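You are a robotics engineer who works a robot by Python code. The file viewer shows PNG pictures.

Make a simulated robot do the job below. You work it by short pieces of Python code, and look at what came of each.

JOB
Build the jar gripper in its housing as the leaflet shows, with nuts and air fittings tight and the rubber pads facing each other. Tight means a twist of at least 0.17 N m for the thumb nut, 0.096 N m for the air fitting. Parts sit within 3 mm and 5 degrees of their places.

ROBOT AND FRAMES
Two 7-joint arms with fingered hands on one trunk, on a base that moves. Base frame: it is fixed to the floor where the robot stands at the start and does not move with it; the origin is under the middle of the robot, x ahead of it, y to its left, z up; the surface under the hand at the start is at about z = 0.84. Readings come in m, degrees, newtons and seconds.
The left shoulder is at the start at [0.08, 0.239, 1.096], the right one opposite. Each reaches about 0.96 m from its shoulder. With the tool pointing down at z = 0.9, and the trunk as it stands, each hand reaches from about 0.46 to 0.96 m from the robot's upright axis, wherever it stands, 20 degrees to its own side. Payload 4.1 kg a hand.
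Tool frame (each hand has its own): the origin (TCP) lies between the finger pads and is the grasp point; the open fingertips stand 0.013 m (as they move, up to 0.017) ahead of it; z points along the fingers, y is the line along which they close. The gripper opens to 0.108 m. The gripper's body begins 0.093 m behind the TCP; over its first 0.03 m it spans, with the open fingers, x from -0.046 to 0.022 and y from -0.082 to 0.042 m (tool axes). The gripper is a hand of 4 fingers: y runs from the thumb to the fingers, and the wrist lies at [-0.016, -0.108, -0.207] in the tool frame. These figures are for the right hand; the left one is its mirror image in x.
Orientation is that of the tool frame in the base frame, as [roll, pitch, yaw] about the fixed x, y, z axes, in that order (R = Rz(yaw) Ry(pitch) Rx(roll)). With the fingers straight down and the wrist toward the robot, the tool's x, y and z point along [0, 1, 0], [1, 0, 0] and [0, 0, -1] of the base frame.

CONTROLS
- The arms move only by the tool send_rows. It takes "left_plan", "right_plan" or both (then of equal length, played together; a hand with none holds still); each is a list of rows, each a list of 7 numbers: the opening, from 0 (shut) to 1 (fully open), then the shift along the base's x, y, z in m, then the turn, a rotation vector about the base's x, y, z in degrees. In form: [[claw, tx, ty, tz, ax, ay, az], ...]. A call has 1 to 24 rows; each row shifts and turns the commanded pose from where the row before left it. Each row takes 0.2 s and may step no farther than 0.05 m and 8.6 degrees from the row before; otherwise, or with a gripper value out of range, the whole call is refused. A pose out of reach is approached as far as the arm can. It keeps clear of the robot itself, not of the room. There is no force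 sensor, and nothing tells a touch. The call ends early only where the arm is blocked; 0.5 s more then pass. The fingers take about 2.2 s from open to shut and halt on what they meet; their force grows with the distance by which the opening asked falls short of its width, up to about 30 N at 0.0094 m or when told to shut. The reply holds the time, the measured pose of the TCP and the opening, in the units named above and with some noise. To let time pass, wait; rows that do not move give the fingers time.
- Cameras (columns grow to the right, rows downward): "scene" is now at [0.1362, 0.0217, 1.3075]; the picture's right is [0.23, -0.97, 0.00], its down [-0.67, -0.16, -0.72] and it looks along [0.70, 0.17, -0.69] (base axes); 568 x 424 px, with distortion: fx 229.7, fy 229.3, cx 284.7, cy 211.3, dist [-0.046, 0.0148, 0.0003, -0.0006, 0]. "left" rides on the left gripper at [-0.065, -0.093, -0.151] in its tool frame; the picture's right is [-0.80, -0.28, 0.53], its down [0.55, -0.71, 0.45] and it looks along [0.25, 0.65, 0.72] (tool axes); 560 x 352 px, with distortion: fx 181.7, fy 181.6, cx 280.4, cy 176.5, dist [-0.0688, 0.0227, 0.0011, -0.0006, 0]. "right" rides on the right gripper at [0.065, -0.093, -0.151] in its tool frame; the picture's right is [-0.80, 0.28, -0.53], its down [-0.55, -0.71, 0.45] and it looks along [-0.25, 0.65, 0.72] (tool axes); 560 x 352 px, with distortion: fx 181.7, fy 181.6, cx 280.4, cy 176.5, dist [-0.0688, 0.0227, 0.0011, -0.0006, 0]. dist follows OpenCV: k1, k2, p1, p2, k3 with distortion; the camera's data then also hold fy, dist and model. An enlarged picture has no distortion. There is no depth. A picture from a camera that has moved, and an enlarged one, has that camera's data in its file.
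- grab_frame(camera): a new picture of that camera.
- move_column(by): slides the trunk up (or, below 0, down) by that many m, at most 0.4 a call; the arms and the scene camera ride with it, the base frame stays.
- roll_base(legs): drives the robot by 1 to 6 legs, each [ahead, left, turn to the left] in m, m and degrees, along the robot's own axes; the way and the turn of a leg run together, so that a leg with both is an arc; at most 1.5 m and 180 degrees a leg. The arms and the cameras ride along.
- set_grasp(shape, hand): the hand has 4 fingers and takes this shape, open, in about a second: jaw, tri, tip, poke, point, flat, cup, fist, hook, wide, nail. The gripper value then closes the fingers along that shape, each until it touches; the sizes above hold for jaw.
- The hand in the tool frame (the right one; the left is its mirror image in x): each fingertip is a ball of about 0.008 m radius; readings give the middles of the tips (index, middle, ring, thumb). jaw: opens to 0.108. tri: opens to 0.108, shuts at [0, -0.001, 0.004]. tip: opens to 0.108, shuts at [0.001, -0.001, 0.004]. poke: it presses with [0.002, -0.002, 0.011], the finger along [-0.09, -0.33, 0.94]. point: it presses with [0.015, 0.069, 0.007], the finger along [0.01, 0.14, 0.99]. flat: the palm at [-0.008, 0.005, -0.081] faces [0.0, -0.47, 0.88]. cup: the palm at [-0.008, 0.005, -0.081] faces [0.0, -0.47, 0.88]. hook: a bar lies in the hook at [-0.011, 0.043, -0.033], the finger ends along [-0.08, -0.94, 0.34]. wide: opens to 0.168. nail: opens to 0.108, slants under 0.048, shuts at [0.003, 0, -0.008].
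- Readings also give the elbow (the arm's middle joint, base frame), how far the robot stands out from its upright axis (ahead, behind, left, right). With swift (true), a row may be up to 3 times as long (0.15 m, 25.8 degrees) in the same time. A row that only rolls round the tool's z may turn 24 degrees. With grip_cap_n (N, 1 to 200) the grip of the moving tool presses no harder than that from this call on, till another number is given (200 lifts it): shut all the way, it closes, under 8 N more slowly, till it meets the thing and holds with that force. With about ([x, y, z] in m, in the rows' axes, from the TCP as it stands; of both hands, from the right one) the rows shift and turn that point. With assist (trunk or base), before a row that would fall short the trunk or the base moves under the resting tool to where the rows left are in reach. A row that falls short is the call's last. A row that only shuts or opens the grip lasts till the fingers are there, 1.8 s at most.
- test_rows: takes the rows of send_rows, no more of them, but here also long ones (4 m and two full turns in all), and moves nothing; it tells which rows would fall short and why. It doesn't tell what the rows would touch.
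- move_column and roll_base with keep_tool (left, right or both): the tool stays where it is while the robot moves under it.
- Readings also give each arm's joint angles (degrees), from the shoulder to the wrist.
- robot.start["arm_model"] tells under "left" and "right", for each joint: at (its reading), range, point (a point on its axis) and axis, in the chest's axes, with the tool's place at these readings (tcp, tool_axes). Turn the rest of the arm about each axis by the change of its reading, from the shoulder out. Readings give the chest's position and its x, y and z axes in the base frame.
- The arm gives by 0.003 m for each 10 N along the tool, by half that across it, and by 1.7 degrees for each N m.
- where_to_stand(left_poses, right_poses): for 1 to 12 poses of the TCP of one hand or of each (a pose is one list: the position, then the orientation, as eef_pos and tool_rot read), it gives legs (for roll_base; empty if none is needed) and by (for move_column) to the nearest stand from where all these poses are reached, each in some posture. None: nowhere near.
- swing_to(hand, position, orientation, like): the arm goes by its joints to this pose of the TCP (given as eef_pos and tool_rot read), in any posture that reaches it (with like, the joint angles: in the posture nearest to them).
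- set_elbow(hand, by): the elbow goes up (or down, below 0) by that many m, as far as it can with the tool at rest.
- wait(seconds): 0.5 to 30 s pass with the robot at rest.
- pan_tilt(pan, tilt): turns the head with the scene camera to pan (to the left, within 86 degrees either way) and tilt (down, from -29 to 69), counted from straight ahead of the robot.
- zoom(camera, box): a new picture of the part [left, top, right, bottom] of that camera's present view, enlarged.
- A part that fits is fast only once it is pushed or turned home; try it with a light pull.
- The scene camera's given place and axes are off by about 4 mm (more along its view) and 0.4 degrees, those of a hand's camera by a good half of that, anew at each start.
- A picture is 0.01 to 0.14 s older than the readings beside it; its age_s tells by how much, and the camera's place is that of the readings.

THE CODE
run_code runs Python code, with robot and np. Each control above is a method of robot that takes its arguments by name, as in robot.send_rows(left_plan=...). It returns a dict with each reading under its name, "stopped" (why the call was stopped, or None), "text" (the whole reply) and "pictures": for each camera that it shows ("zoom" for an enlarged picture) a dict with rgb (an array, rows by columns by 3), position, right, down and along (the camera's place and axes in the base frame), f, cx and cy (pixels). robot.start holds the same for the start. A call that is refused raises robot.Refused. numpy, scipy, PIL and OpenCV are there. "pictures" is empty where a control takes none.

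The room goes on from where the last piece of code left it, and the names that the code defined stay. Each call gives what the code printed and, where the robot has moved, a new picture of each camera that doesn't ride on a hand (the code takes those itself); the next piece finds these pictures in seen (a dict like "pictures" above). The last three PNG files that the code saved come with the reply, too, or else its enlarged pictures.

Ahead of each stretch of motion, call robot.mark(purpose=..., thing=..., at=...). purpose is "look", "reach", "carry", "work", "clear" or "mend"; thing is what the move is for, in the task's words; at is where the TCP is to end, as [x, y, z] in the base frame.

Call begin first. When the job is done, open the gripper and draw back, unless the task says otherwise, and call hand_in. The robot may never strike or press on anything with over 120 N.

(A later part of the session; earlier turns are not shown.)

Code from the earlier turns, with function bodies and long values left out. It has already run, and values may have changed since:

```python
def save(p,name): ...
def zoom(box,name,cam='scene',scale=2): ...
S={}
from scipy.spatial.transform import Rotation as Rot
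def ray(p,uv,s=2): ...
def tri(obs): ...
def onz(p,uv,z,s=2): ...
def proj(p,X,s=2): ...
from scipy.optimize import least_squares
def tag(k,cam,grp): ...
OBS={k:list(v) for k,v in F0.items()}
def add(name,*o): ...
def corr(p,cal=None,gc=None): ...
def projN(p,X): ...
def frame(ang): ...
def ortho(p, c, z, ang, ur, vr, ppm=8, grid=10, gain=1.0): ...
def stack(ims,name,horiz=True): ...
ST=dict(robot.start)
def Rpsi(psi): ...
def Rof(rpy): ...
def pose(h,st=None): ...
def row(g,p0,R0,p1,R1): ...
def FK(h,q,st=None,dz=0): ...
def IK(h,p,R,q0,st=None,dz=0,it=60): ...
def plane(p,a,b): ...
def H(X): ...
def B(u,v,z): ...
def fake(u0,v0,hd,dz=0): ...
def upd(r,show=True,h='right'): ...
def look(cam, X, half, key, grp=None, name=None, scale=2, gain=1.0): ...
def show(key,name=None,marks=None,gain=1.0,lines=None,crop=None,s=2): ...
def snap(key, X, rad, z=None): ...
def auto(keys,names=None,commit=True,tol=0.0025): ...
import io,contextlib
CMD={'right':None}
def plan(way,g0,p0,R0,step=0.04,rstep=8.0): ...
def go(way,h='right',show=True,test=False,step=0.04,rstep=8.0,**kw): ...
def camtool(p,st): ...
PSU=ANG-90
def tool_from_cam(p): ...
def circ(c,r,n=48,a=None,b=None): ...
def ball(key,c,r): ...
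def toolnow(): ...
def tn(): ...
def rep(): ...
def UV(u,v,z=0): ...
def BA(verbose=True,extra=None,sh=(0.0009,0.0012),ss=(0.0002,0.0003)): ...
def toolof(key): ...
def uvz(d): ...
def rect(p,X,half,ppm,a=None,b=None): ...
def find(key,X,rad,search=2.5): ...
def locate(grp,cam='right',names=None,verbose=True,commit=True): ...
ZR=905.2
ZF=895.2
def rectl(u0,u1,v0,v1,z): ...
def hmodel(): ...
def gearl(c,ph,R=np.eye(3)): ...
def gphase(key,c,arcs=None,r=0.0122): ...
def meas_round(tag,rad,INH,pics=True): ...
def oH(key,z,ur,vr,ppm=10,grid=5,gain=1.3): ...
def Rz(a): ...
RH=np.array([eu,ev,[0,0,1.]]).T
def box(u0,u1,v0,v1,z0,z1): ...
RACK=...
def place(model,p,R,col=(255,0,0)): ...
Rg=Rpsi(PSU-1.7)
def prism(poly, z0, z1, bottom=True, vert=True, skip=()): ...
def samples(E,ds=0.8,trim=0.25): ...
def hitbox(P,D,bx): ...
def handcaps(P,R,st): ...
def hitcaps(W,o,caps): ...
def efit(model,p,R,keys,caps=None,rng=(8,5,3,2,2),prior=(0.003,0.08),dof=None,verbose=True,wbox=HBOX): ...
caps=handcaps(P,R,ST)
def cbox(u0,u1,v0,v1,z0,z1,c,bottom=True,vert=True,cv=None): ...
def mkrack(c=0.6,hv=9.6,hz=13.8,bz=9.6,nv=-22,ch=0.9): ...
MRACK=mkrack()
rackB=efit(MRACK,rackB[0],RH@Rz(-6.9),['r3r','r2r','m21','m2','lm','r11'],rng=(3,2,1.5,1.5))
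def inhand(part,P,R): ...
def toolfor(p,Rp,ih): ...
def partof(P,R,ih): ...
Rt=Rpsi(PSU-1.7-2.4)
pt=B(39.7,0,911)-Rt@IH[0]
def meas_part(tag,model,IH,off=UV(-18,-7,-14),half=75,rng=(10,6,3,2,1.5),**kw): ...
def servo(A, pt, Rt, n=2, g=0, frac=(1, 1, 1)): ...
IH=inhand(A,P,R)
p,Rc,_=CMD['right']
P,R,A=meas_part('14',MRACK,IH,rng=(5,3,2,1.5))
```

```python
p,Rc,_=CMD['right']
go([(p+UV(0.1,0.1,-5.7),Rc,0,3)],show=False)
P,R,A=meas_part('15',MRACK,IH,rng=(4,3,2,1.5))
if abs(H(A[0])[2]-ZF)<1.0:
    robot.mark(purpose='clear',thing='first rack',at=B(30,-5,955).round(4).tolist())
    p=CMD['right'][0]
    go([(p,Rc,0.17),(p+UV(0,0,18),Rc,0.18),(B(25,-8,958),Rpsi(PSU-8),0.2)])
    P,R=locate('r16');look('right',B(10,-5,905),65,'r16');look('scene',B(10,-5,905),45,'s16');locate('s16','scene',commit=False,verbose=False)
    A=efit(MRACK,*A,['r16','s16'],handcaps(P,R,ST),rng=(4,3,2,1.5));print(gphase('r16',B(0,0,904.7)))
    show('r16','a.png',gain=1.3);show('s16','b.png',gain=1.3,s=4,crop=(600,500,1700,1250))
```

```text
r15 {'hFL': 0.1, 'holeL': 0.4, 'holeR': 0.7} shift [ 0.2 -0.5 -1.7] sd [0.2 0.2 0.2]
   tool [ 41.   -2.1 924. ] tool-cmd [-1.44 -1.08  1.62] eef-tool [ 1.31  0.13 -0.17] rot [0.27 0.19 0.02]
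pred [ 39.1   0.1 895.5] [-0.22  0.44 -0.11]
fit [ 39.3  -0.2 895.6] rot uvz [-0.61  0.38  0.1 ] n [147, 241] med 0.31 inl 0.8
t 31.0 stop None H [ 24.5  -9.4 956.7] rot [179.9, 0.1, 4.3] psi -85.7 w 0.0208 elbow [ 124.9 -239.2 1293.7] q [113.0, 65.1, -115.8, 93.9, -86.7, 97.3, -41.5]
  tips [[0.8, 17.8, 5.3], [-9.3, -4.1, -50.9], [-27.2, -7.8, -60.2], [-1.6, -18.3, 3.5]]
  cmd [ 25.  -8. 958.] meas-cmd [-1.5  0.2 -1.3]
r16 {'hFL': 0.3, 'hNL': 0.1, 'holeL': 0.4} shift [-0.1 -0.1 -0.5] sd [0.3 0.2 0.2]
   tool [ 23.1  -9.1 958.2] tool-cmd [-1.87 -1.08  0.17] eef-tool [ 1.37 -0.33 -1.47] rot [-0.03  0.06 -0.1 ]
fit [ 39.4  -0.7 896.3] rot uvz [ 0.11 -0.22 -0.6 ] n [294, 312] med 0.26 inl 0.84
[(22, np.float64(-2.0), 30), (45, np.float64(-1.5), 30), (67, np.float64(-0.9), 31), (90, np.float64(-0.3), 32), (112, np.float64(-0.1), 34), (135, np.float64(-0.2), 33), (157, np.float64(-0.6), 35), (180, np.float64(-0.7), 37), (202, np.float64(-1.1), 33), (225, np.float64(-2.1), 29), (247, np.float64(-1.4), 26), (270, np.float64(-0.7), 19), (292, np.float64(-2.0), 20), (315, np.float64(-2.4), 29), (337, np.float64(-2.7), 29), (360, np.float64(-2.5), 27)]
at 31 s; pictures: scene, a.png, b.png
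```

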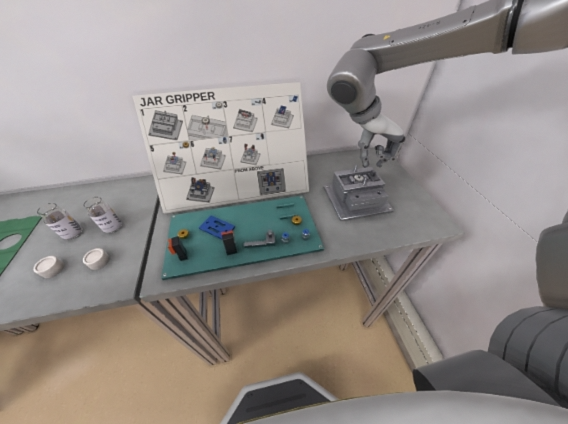

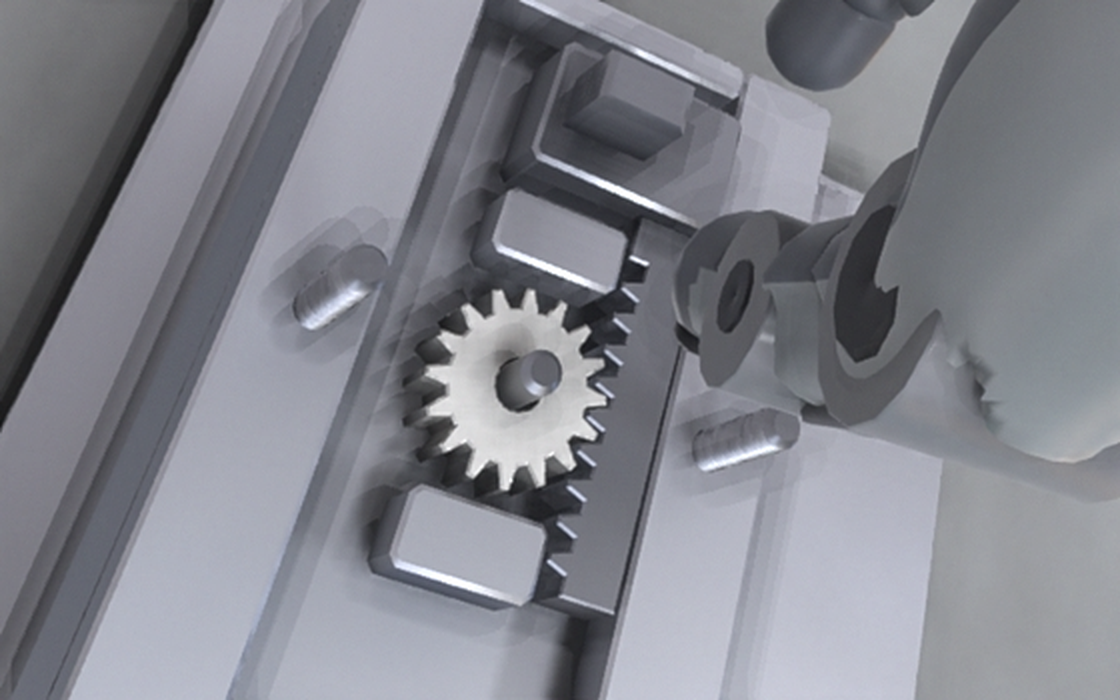

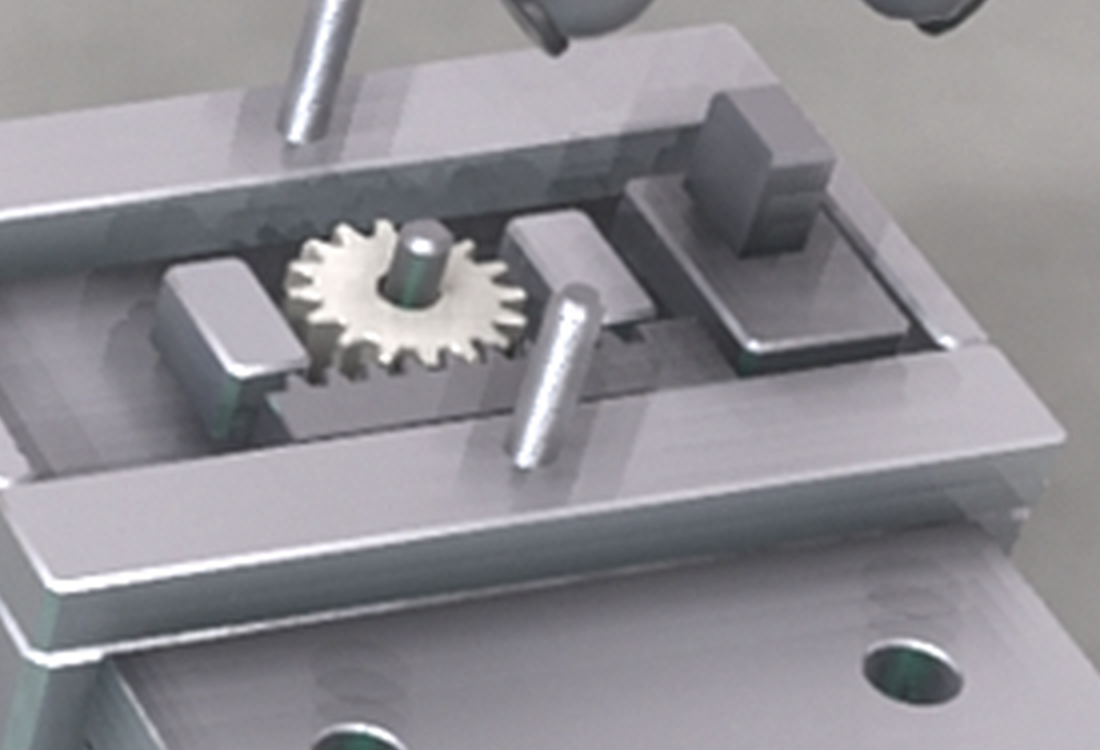

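```python
stack([oH(k,ZR,(-30,62),(-32,28),ppm=8,gain=1.5) for k in ('r16','s16')],'a.png',False)
stack([oH(k,ZF+13.8,(25,62),(-28,15),ppm=14,gain=1.5) for k in ('r16','s16')],'b.png')
psB=PSU-7-180
RB=Rpsi(psB)
tB=rackB[0]+rackB[1]@np.array([0,-0.002,0]);tB[2]=0.8778;tB=tB-RB@np.array([0.0013,-0.002,0])
print(H(tB))
def turnway(p0,ps0,g0,pts):
    return [(p,Rpsi(ps),g,n) for p,ps,g,n in pts]
wayB=[(B(-60,-35,965),Rpsi(PSU-55),0.2),(B(-150,-70,955),Rpsi(PSU-105),0.2),(B(-235,-102,935),Rpsi(PSU-155),0.2),(tB+UV(3,0,24),RB,0.2),(tB,RB,0.2,2)]
rows,_=plan(wayB,CMD['right'][2],*CMD['right'][:2],step=0.1,rstep=15);print(len(rows),robot.test_rows(right_plan=rows)['text'])
q=np.array(ST['right_joint angles'])
for w in wayB:
    q,e,pts=IK('right',w[0],w[1],q,it=200);print(q.round(0),round(e,4),H(pts[3]),H(pts[5]))
```

```text
[-276.8 -115.   877.8]
17 every row is in reach
right fingertips at the last pose, as now bent (base frame): [[0.496, 0.2, 0.873], [0.508, 0.179, 0.929], [0.526, 0.177, 0.938], [0.501, 0.163, 0.875]]
[ 109.   55. -114.   82.  -59.  107.    1.] 0.0 [  79.5 -189.9 1270.3] [-135.4   44.3 1172. ]
[ 106.   56. -114.   87.  -33.   89.   48.] 0.0001 [  88.7 -188.7 1256.3] [-137.8   38.7 1162. ]
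[ 109.   61. -118.  107.  -25.   48.   90.] 0.0 [ 115.1 -212.7 1268.7] [-143.8  -41.5 1142. ]
[ 116.   58. -130.  120.  -28.   14.  120.] 0.0 [  91.4 -213.7 1299.5] [-164.5 -112.  1108.8]
[ 113.   56. -130.  119.  -29.   12.  119.] 0.0 [  86.  -201.4 1284.6] [-167.5 -112.  1084.8]
at 31 s; pictures: scene, a.png, b.png
```

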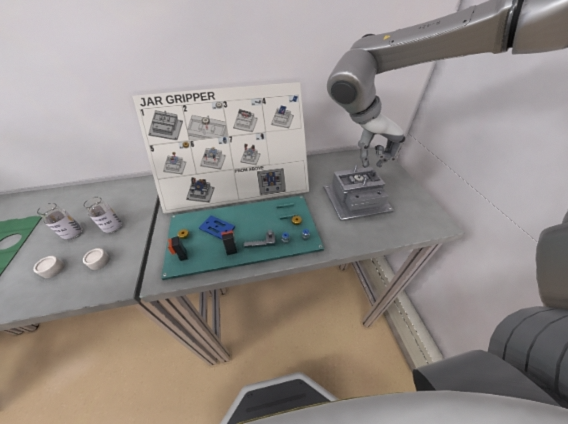

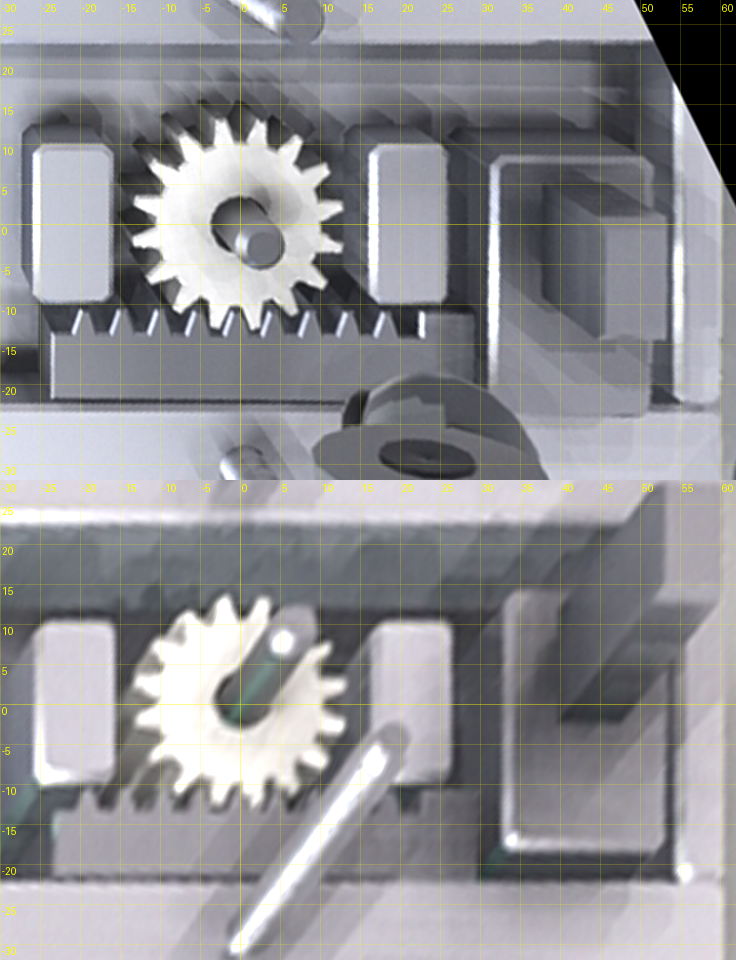

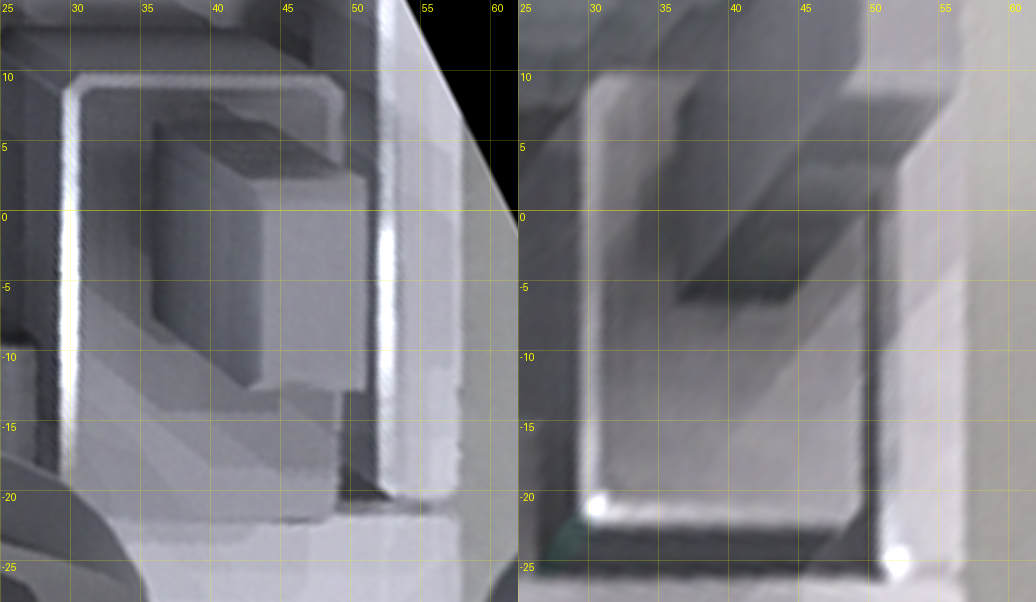

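```python
robot.mark(purpose='reach',thing='second rack, by its tenon',at=tB.round(4).tolist())
wayB[-1]=(tB+UV(0.8,0.8,0.3),RB,0.2,2)
go(wayB,rstep=8.4)
P,R=locate('r17');look('right',P+UV(-12,-5,-12),70,'r17');look('scene',P+UV(-12,-5,-12),45,'s17')
T=[P+R@t for t in np.array(ST['right_fingertips'])];print([(1000*rackB[1].T@(T[i]-rackB[0])).round(1) for i in (0,3)])
show('r17','a.png',gain=1.3,lines=place(RACK,*rackB));show('s17','b.png',gain=1.3,lines=place(RACK,*rackB)+[ball('s17',T[i],.008) for i in (0,3)]);
```

```text
t 36.1 stop None H [-275.4 -115.4  878.7] rot [-179.6, -0.1, -174.9] psi 95.1 w 0.0203 elbow [  82.8 -204.1 1291.7] q [114.1, 56.5, -131.6, 120.6, -26.8, 10.9, 116.8]
  tips [[0.8, 17.8, 5.3], [-9.3, -4.1, -50.9], [-27.2, -7.8, -60.2], [-1.6, -18.3, 3.5]]
  cmd [-276.  -114.2  878.1] meas-cmd [-1.1 -0.9  0.6]
r17 {'matNR': 0.9, 'matNL': 0.6, 'nut1': 0.9, 'nut2': 0.4} shift [-0.9 -0.9  0.6] sd [0.2 0.2 0.1]
   tool [-276.1 -114.8  879.5] tool-cmd [-0.1  -0.66  1.41] eef-tool [ 0.72 -0.62 -0.81] rot [-0.38  0.03 -0.06]
[array([-19.1,  -1.4,  24.5]), array([17. ,  1. , 26.6])]
at 36 s; pictures: scene, a.png, b.png
```

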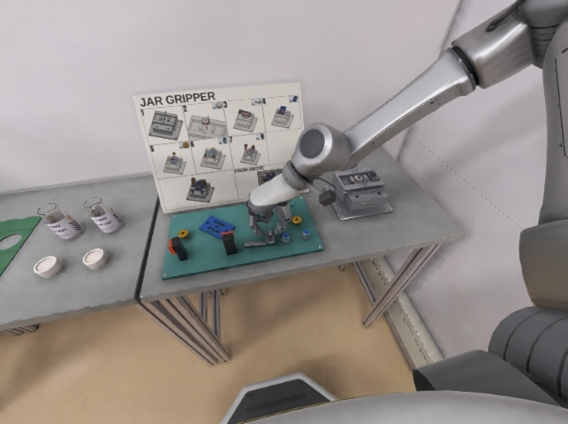

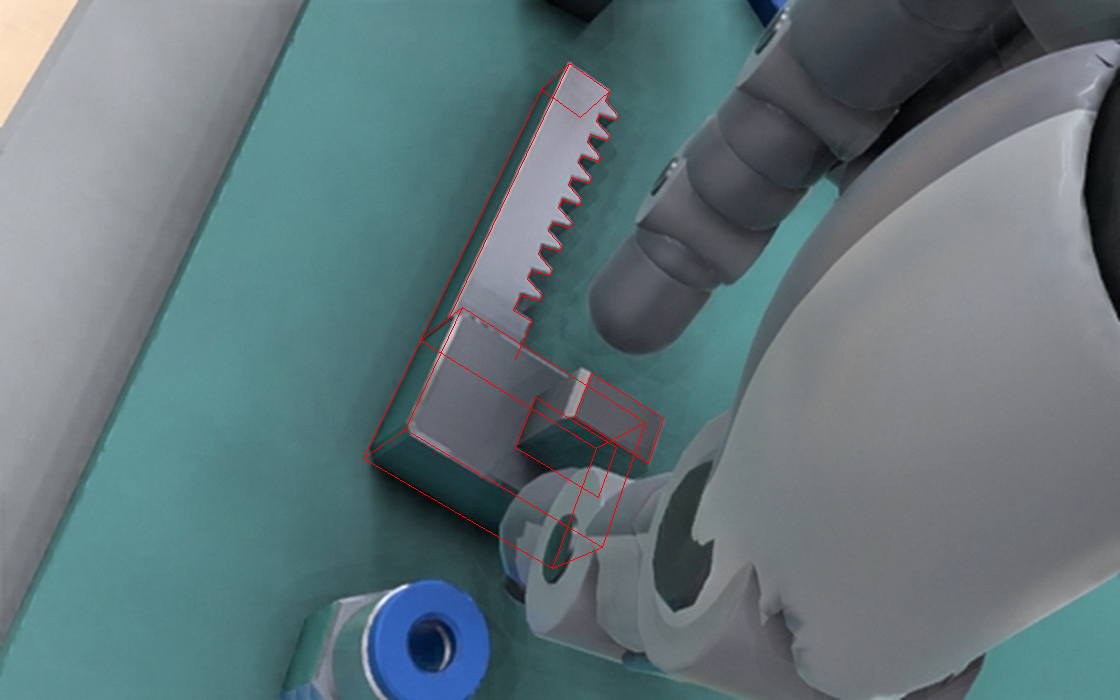

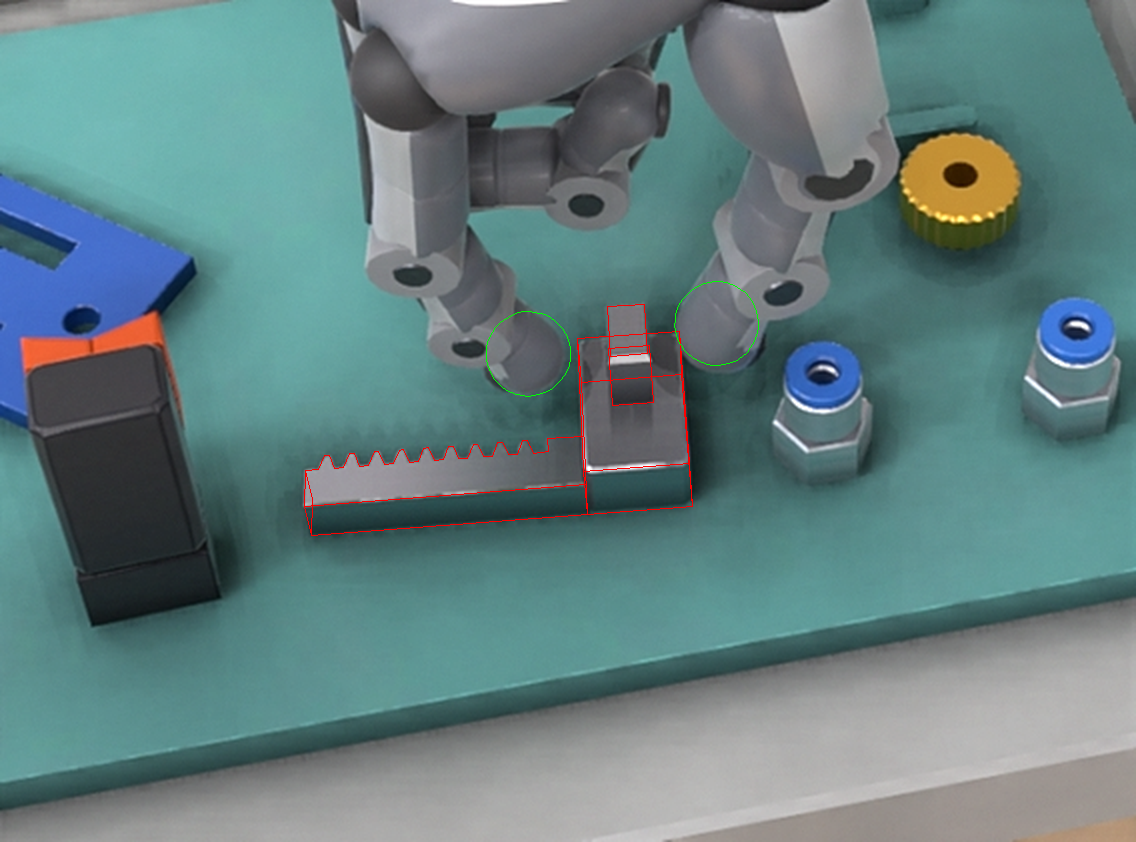

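```python
p=CMD['right'][0]+UV(0,-0.3,-1.7)
go([(p,RB,0.2),(p,RB,0.0)],grip_cap_n=20)
P,R=locate('r18');look('right',P+UV(-18,-7,-14),62,'r18');look('scene',P+UV(-20,-7,-14),45,'s18');locate('s18','scene',commit=False,verbose=False)
A=efit(MRACK,rackB[0],Rz(2)@rackB[1],['r18','s18'],handcaps(P,R,ST),rng=(12,8,5,3,2,1.5));IH=inhand(A,P,R)
show('r18','a.png',gain=1.3,lines=place(RACK,*A));show('s18','b.png',gain=1.3,s=4,crop=(600,500,1700,1250),lines=place(RACK,*A));
```

```text
t 37.7 stop None H [-275.9 -115.5  878.2] rot [-179.6, -0.1, -174.9] psi 95.1 w 0.0008 elbow [  81.9 -203.5 1290.9] q [113.9, 56.4, -131.6, 120.7, -26.9, 10.6, 116.7]
  tips [[1.2, 6.1, 5.3], [-8.7, -3.9, -57.5], [-27.0, -7.1, -65.2], [1.3, -10.5, 2.8]]
  cmd [-276.  -114.5  876.4] meas-cmd [-1.  -0.3  1.8]
r18 {'matNR': 0.7, 'matNL': 1.0, 'nut1': 1.1, 'nut2': 0.6} shift [-0.2 -0.6 -0.4] sd [0.2 0.2 0.1]
   tool [-276.7 -115.3  877.8] tool-cmd [-0.67 -0.8   1.42] eef-tool [ 0.76 -0.26  0.38] rot [-0.37  0.02 -0.01]
fit [-275.6 -114.8  850.6] rot uvz [-0.07 -0.4  -5.9 ] n [346, 353] med 0.24 inl 0.84
at 38 s; pictures: scene, a.png, b.png
```

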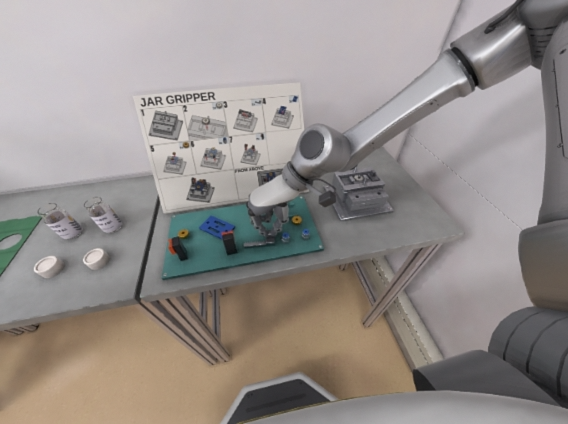

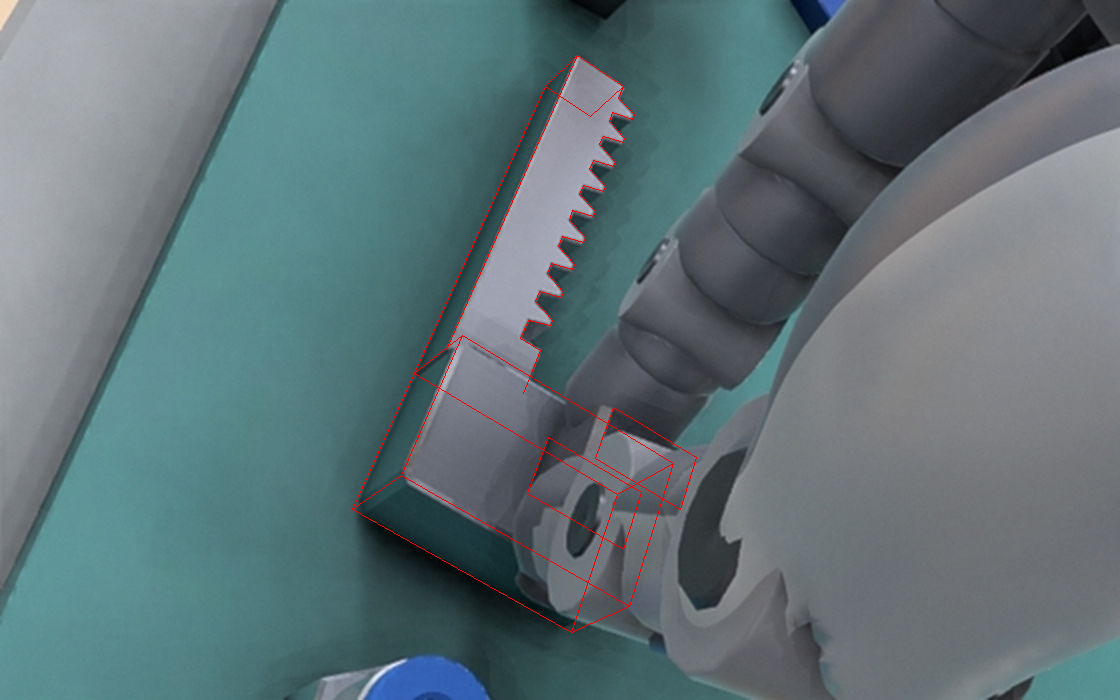

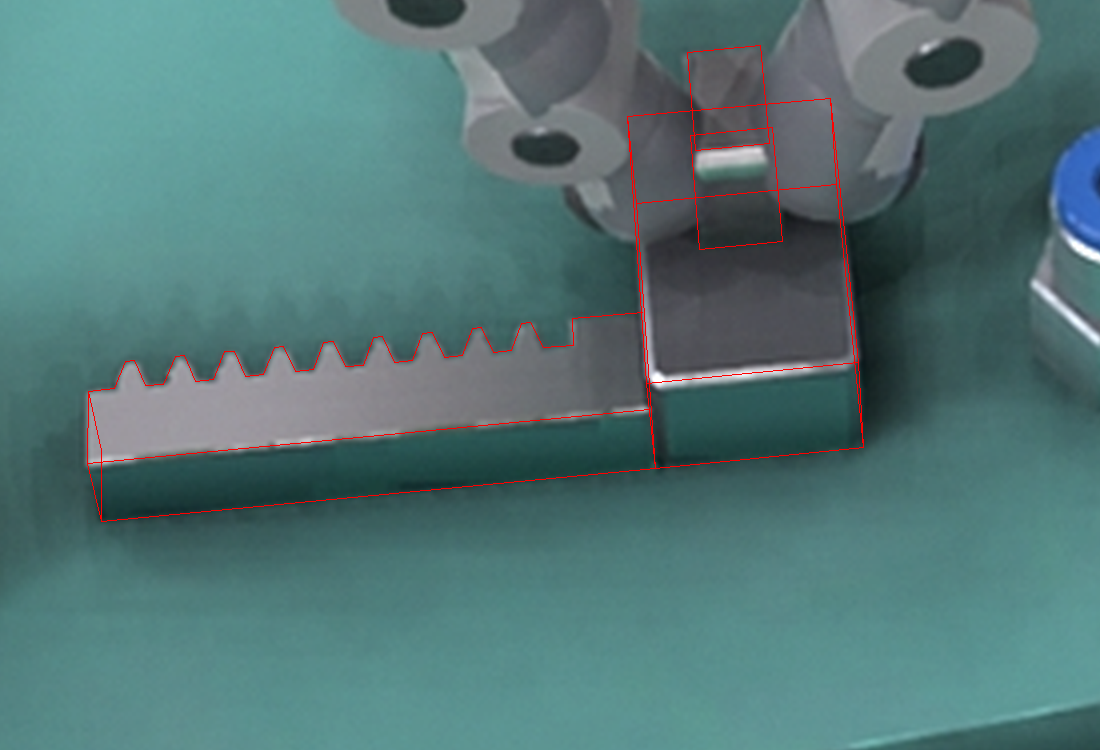

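```python
RH2=RH@Rz(180)
robot.mark(purpose='carry',thing='second rack into the far lane',at=toolfor(B(-39.6,0,ZF),RH2,IH)[0].round(4).tolist())
psT=psB+185.9;Rt=Rpsi(psT);pt=B(-39.6,-0.1,909.5)-Rt@IH[0];print(H(pt))
p=CMD['right'][0]
go([(p+UV(0,0,15),RB,0),(p+UV(5,2,55),Rpsi(psB+8),0),(B(-225,-90,955),Rpsi(psB+57),0),(B(-150,-55,968),Rpsi(psB+114),0),(B(-75,-15,972),Rpsi(psB+170),0),(pt+UV(-3,0,28),Rt,0),(pt+UV(-0.5,0.8,-1.2),Rt,0,2)],rstep=8.3)
OFFB=UV(18,7,-14)
P,R,A=meas_part('19',MRACK,IH,off=OFFB,half=62)
show('r19','a.png',gain=1.3,lines=place(RACK,*A));show('s19','b.png',gain=1.3,s=4,crop=(600,500,1700,1250),lines=place(RACK,*A));
```

```text
[-38.7   0.5 936.8]
t 44.2 stop None H [-38.8   0.7 936. ] rot [179.8, 0.0, 10.9] psi -79.1 w 0.0002 elbow [  88.5 -203.  1289.8] q [112.3, 57.3, -115.0, 94.7, -86.4, 94.4, -39.1]
  tips [[1.2, 6.1, 5.3], [-8.9, -2.3, -63.1], [-27.0, -5.1, -70.6], [0.7, -11.4, 3.0]]
  cmd [-39.2   1.3 935.6] meas-cmd [-0.5 -0.5  0.4]
r19 {'matFR': 0.5, 'hFL': 0.7, 'hFR': 2.4, 'hNL': 1.2} shift [-0.3  0.7 -1. ] sd [0.2 0.4 0.2]
   tool [-39.8   0.3 935.9] tool-cmd [-0.55 -0.99  0.38] eef-tool [0.97 0.43 0.06] rot [-0.08  0.02 -0.21]
pred [-40.6  -0.3 908.7] [ -0.08  -0.04 179.8 ]
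fit [-42.4   1.9 908.1] rot uvz [  5.85   4.89 178.38] n [222, 143] med 0.37 inl 0.76
at 44 s; pictures: scene, a.png, b.png
```

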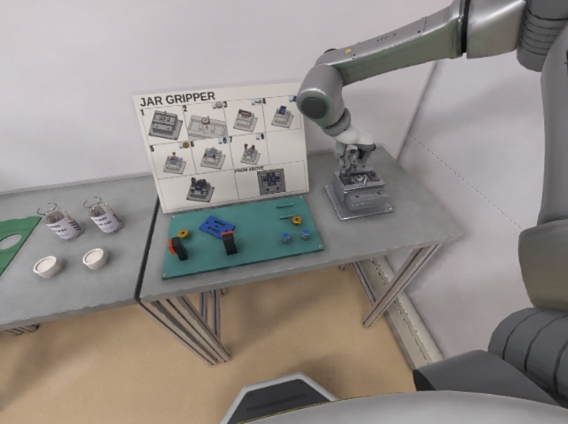

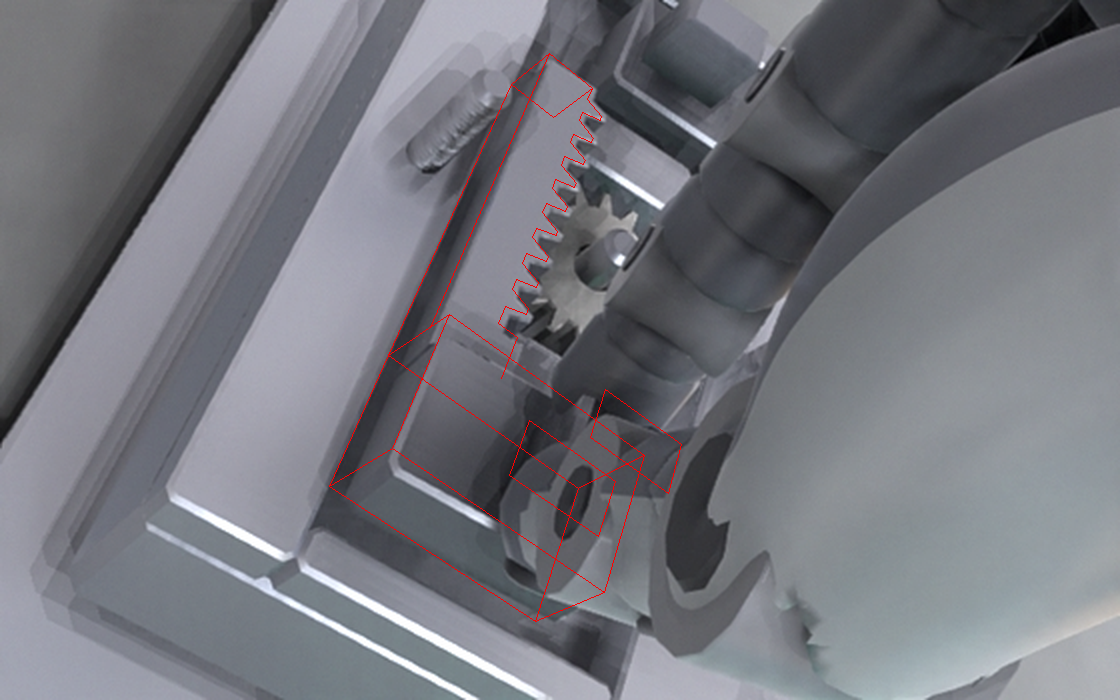

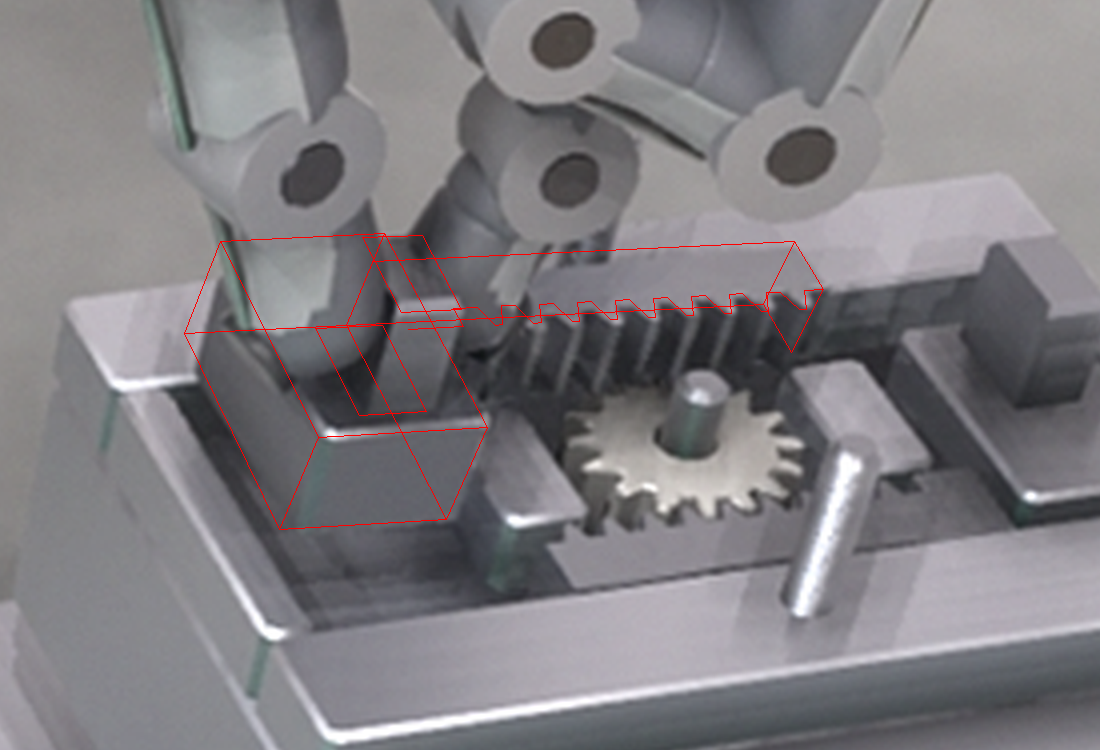

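```python
show('r19','a.png',gain=1.4,s=3,crop=(400,30,1200,1000));show('s19','b.png',gain=1.5,s=6,crop=(1150,1020,2250,1620));
```

```text
at 44 s; pictures: a.png, b.png
```

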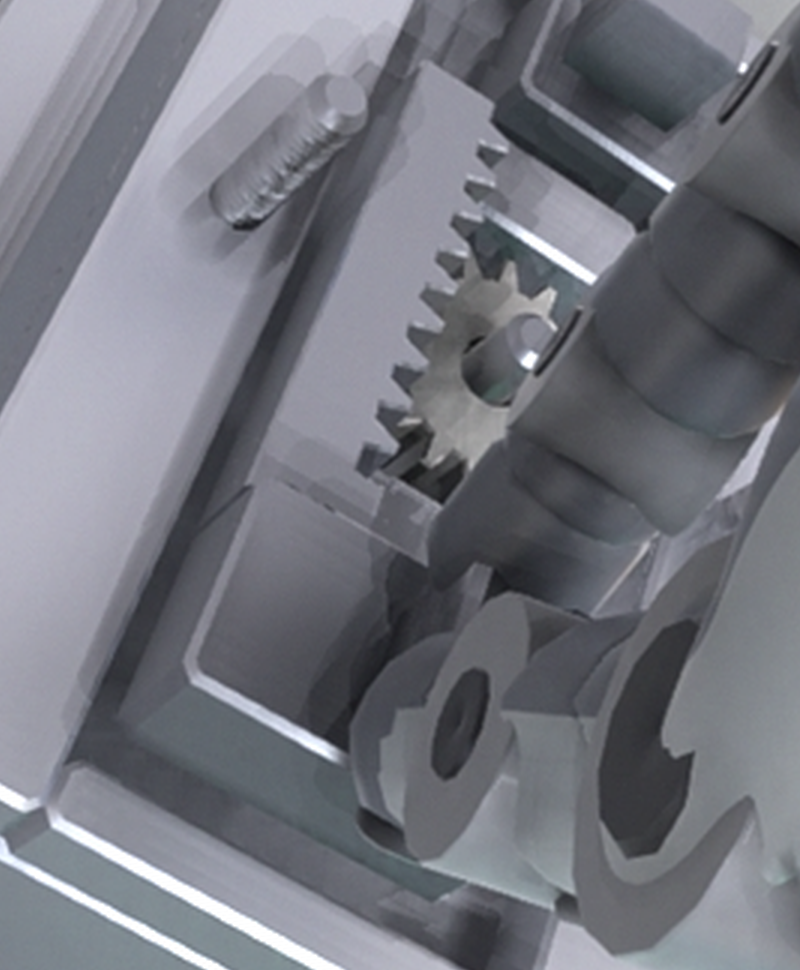

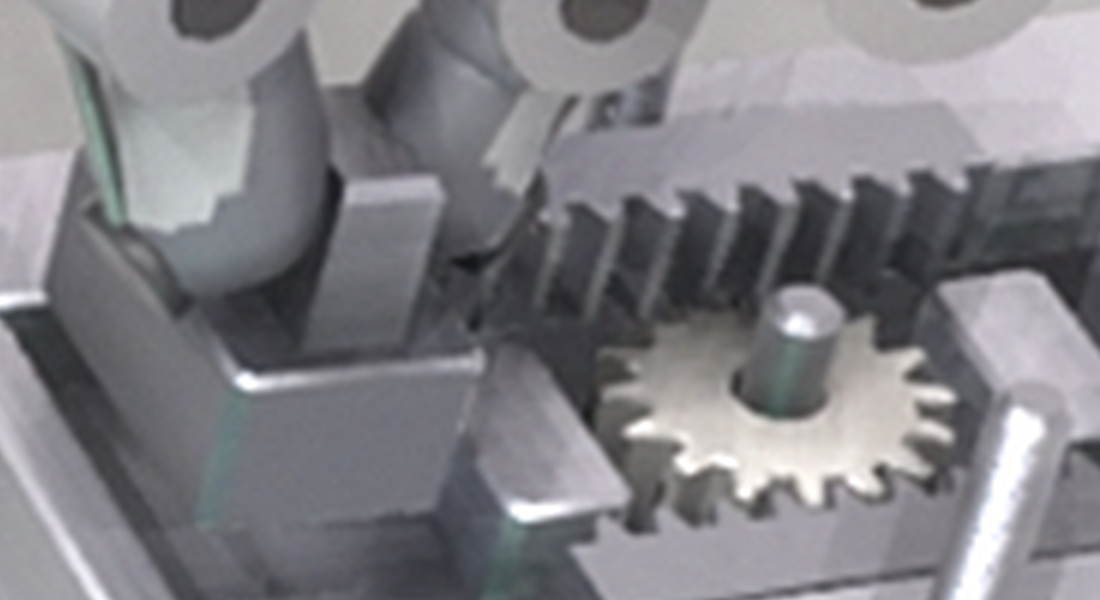

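```python
def pnp(p0,R0,cl):
    # cl: (key, s, (ox,oy), [(model point, px)])
    def res(x):
        R=Rot.from_rotvec(x[3:]).as_matrix()@R0;r=[]
        for key,s,o,L in cl:
            q=corr(S[key])
            for m,u in L:r.extend((proj(q,p0+x[:3]+R@np.array(m)/1000,s)-np.add(u,o))/s)
        return np.array(r)
    s=least_squares(res,np.zeros(6),x_scale=1e-3,loss='soft_l1');R=Rot.from_rotvec(s.x[3:]).as_matrix()@R0;p=p0+s.x[:3]
    print('pnp',H(p),Rot.from_matrix(RH.T@R).as_euler('zyx',degrees=True)[::-1].round(2),np.linalg.norm(s.fun.reshape(-1,2),axis=1).round(1));return p,R
A=pnp(*A,[('r19',3,(400,30),[((-62.7,-21.4,9.6),(424,61)),((-62.7,-13.7,9.6),(496,104)),((9.3,-21.3,13.8),(194,674)),((10,-22,0),(120,728)),((-9.3,-21.3,13.8),(254,487)),((-16.7,-13.7,9.6),(354,470)),((10,9.6,0),(436,898))]),
('s19',6,(1150,1020),[((9.3,8.9,13.8),(245,378)),((-9.3,8.9,13.8),(478,357)),((3.5,6,27.7),(347,181)),((-3.5,6,27.7),(435,176)),((-62.7,-13.7,9.6),(992,165)),((-62.7,-21.4,9.6),(938,102))])])
A=efit(MRACK,*A,['r19','s19'],handcaps(P,R,ST),rng=(2.5,2,1.5))
print('tip bottom',H(A[0]+A[1]@np.array([-62.7,-22,0])/1000))
show('r19','a.png',gain=1.3,lines=place(RACK,*A));show('s19','b.png',gain=1.3,s=4,crop=(600,500,1700,1250),lines=place(RACK,*A));
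```

```text
pnp [-41.8  -1.2 908. ] [  -2.09    2.71 -179.68] [1.2 1.2 1.7 3.8 6.4 0.5 3.6 0.  0.8 1.1 0.5 1.  0.7]
fit [-41.9  -1.1 908.1] rot uvz [ -2.     2.77 179.97] n [305, 163] med 0.28 inl 0.75
tip bottom [ 20.7  20.7 904.3]
at 44 s; pictures: a.png, b.png
```

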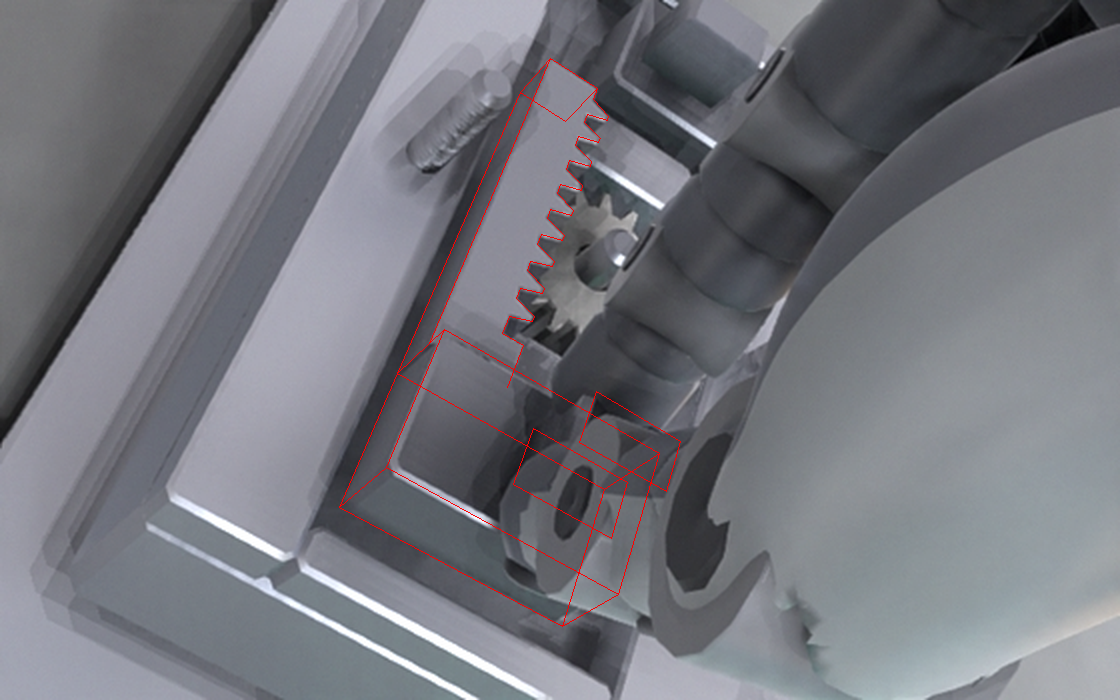

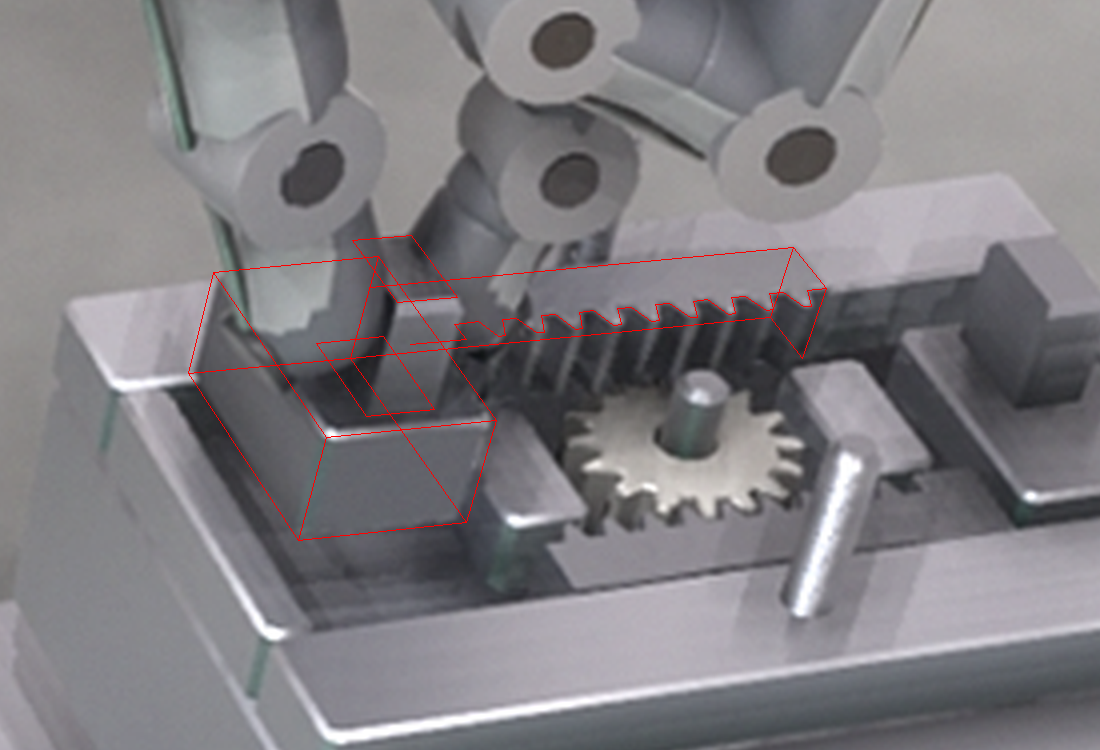

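```python
IH=inhand(A,P,R)
servo(A,B(-39.6,-0.1,908.0),RH2,frac=(0.9,1,1))
P,R,A=meas_part('20',MRACK,IH,off=OFFB,half=62,rng=(4,3,2,1.5))
show('r20','a.png',gain=1.3,lines=place(RACK,*A));show('s20','b.png',gain=1.3,s=4,crop=(600,500,1700,1250),lines=place(RACK,*A));
```

```text
t 45.2 stop None H [-38.5   1.1 935.9] rot [177.1, -1.7, 11.0] psi -79.1 w 0.0002 elbow [  79.9 -201.4 1291. ] q [112.8, 56.1, -115.6, 95.6, -88.1, 95.2, -36.5]
  tips [[1.2, 6.1, 5.3], [-8.9, -2.3, -63.1], [-27.0, -5.1, -70.6], [0.7, -11.4, 3.0]]
  cmd [-38.2   1.4 935.6] meas-cmd [-0.3  0.2  0.3]
r20 {'hFL': 1.4, 'hFR': 3.0, 'hNL': 2.1} shift [1.7 0.1 0.6] sd [0.3 0.4 0.4]
   tool [-39.4   0.4 935.7] tool-cmd [-1.17 -0.97  0.12] eef-tool [0.92 0.7  0.17] rot [-0.08  0.18 -0.15]
pred [-40.2  -0.1 907.8] [  -0.36    0.03 -179.94]
fit [-40.5  -0.6 908. ] rot uvz [  -1.77    0.73 -179.97] n [306, 149] med 0.38 inl 0.76
at 45 s; pictures: scene, a.png, b.png
```

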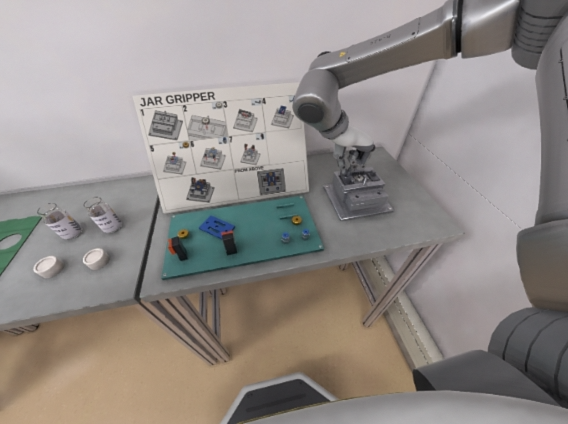

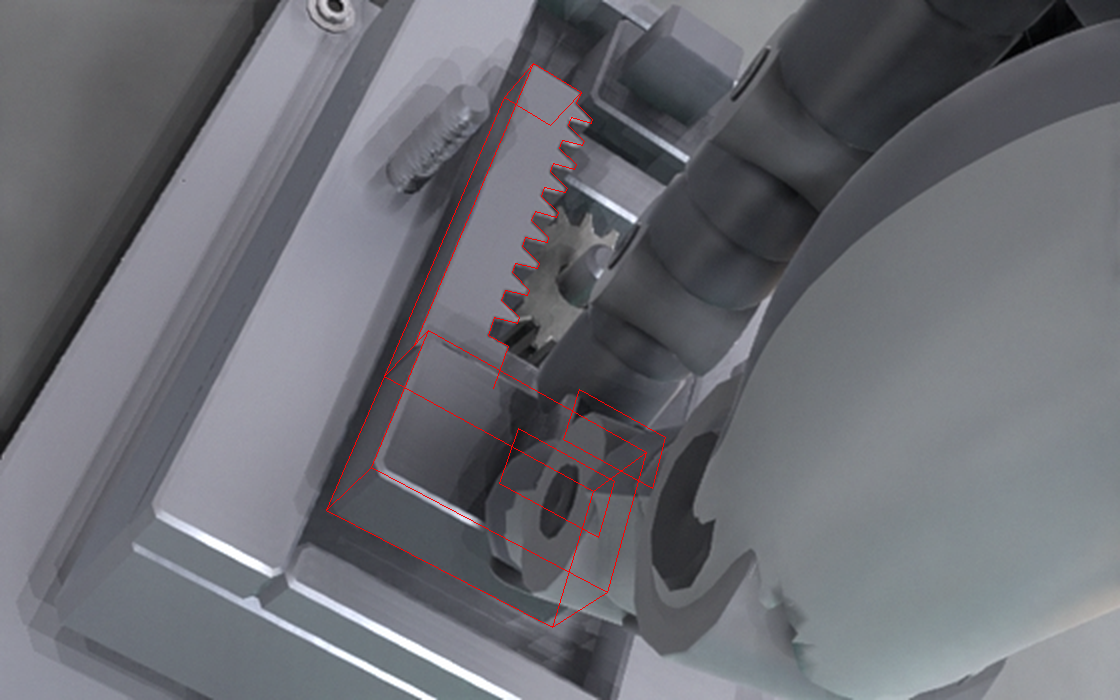

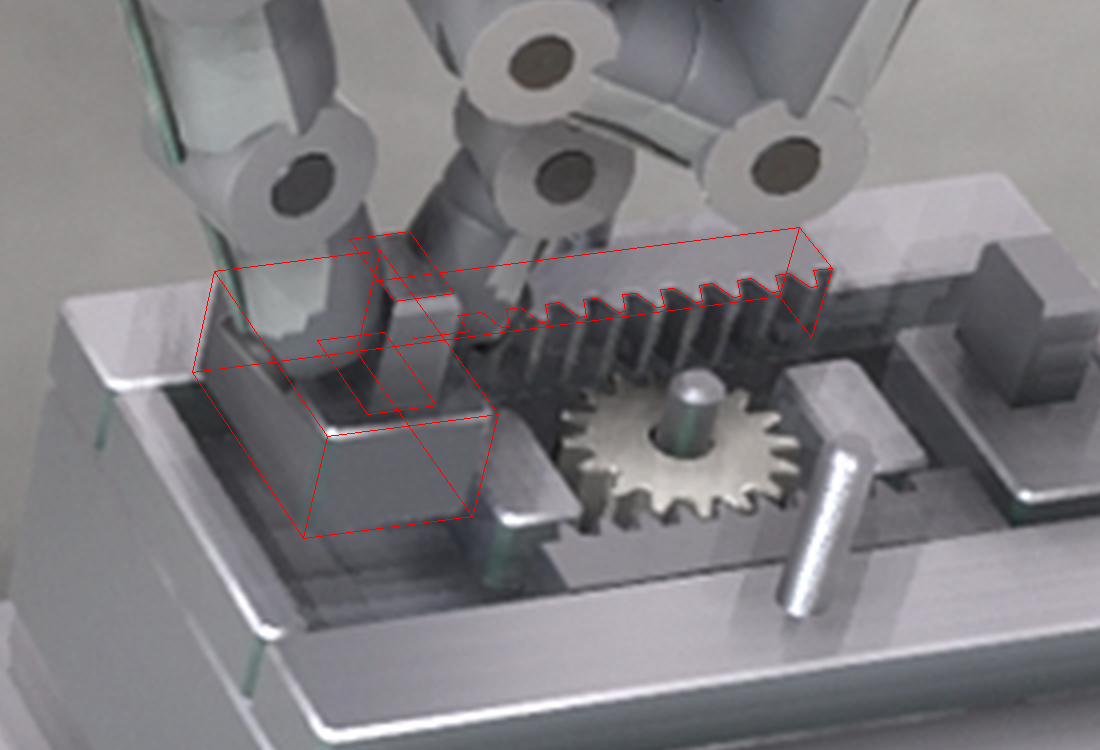

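```python
OBS['hFR']=[o for o in OBS['hFR'] if o[0] not in('r3h','r2h')]
def prune(keep=14):
    pass
import time;t0=time.time()
with contextlib.redirect_stdout(io.StringIO()) as o: BA()
print('\n'.join(o.getvalue().split('\n')[:6]),time.time()-t0)
P,R=toolof('r20_f')
A=efit(MRACK,*A,['r20','s20'],handcaps(P,R,ST),rng=(3,2,1.5))
A1=efit(MRACK,A[0],RH2,['r20','s20'],handcaps(P,R,ST),rng=(3,2,1.5))
stack([oH(k,ZR,(-62,62),(-5,42),ppm=9,gain=1.4) for k in ('r20','s20')],'a.png',False)
stack([oH(k,917.0,(-55,30),(0,30),ppm=13,gain=1.4) for k in ('r20','s20')],'b.png',False);
```

```text
scene [ 0.675   1.293  -2.4008] [-0.3206  0.052   0.0537] sd [0.9 1.3 1.3]
left [-0.7305 -1.438   0.0461] [ 0.1929 -0.0158  0.0591] sd [1.2 1.1 1.5]
right [-0.7452  1.4474  0.1051] [-0.0724  0.039  -0.211 ] sd [0.9 0.8 1.1]
pin [ 0.6709 -0.0636  0.9129] [0.4 0.4 1.6]
{'matFR': [-162.0, 13.2, 850.3], 'matNR': [-162.3, -162.9, 850.3], 'gear': [-205.0, -30.4, 858.8], 'nut1': [-200.1, -79.8, 865.2], 'fitL': [-240.1, -129.9, 873.5], 'fitR': [-190.3, -129.9, 873.5], 'hFL': [-70.9, 46.1, 849.7], 'hNL': [-71.1, -81.0, 849.8], 'hNR': [71.1, -81.0, 849.8], 'holeL': [-32.2, -62.1, 895.0], 'holeR': [31.9, -62.1, 895.0], 'pin': [0.0, 0.0, 912.9], 'studN': [-0.0, -29.7, 926.9], 'studF': [-0.4, 29.6, 926.9], 'matFL': [-517.8, 13.3, 850.3], 'matNL': [-518.1, -162.6, 850.3], 'nut2': [-482.4, -63.7, 865.2], 'covH1': [-425.8, -33.1, 855.0], 'covH0': [-402.7, -52.2, 855.0], 'covA': [-417.9, -8.9, 855.0], 'covB': [-448.0, -45.6, 854.9], 'covC': [-356.8, -59.6, 854.9], 'leafBL': [-549.3, 37.5, 845.1], 'leafBR': [-130.2, 37.7, 844.6], 'hFR': [71.2, 45.9, 849.7]}
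big [] 33.70539593696594
fit [-40.4  -0.6 907.6] rot uvz [ -1.63   0.71 179.99] n [302, 154] med 0.26 inl 0.79
fit [-40.4  -0.6 907.6] rot uvz [ -1.64   0.71 179.99] n [302, 156] med 0.27 inl 0.79
at 45 s; pictures: a.png, b.png
```

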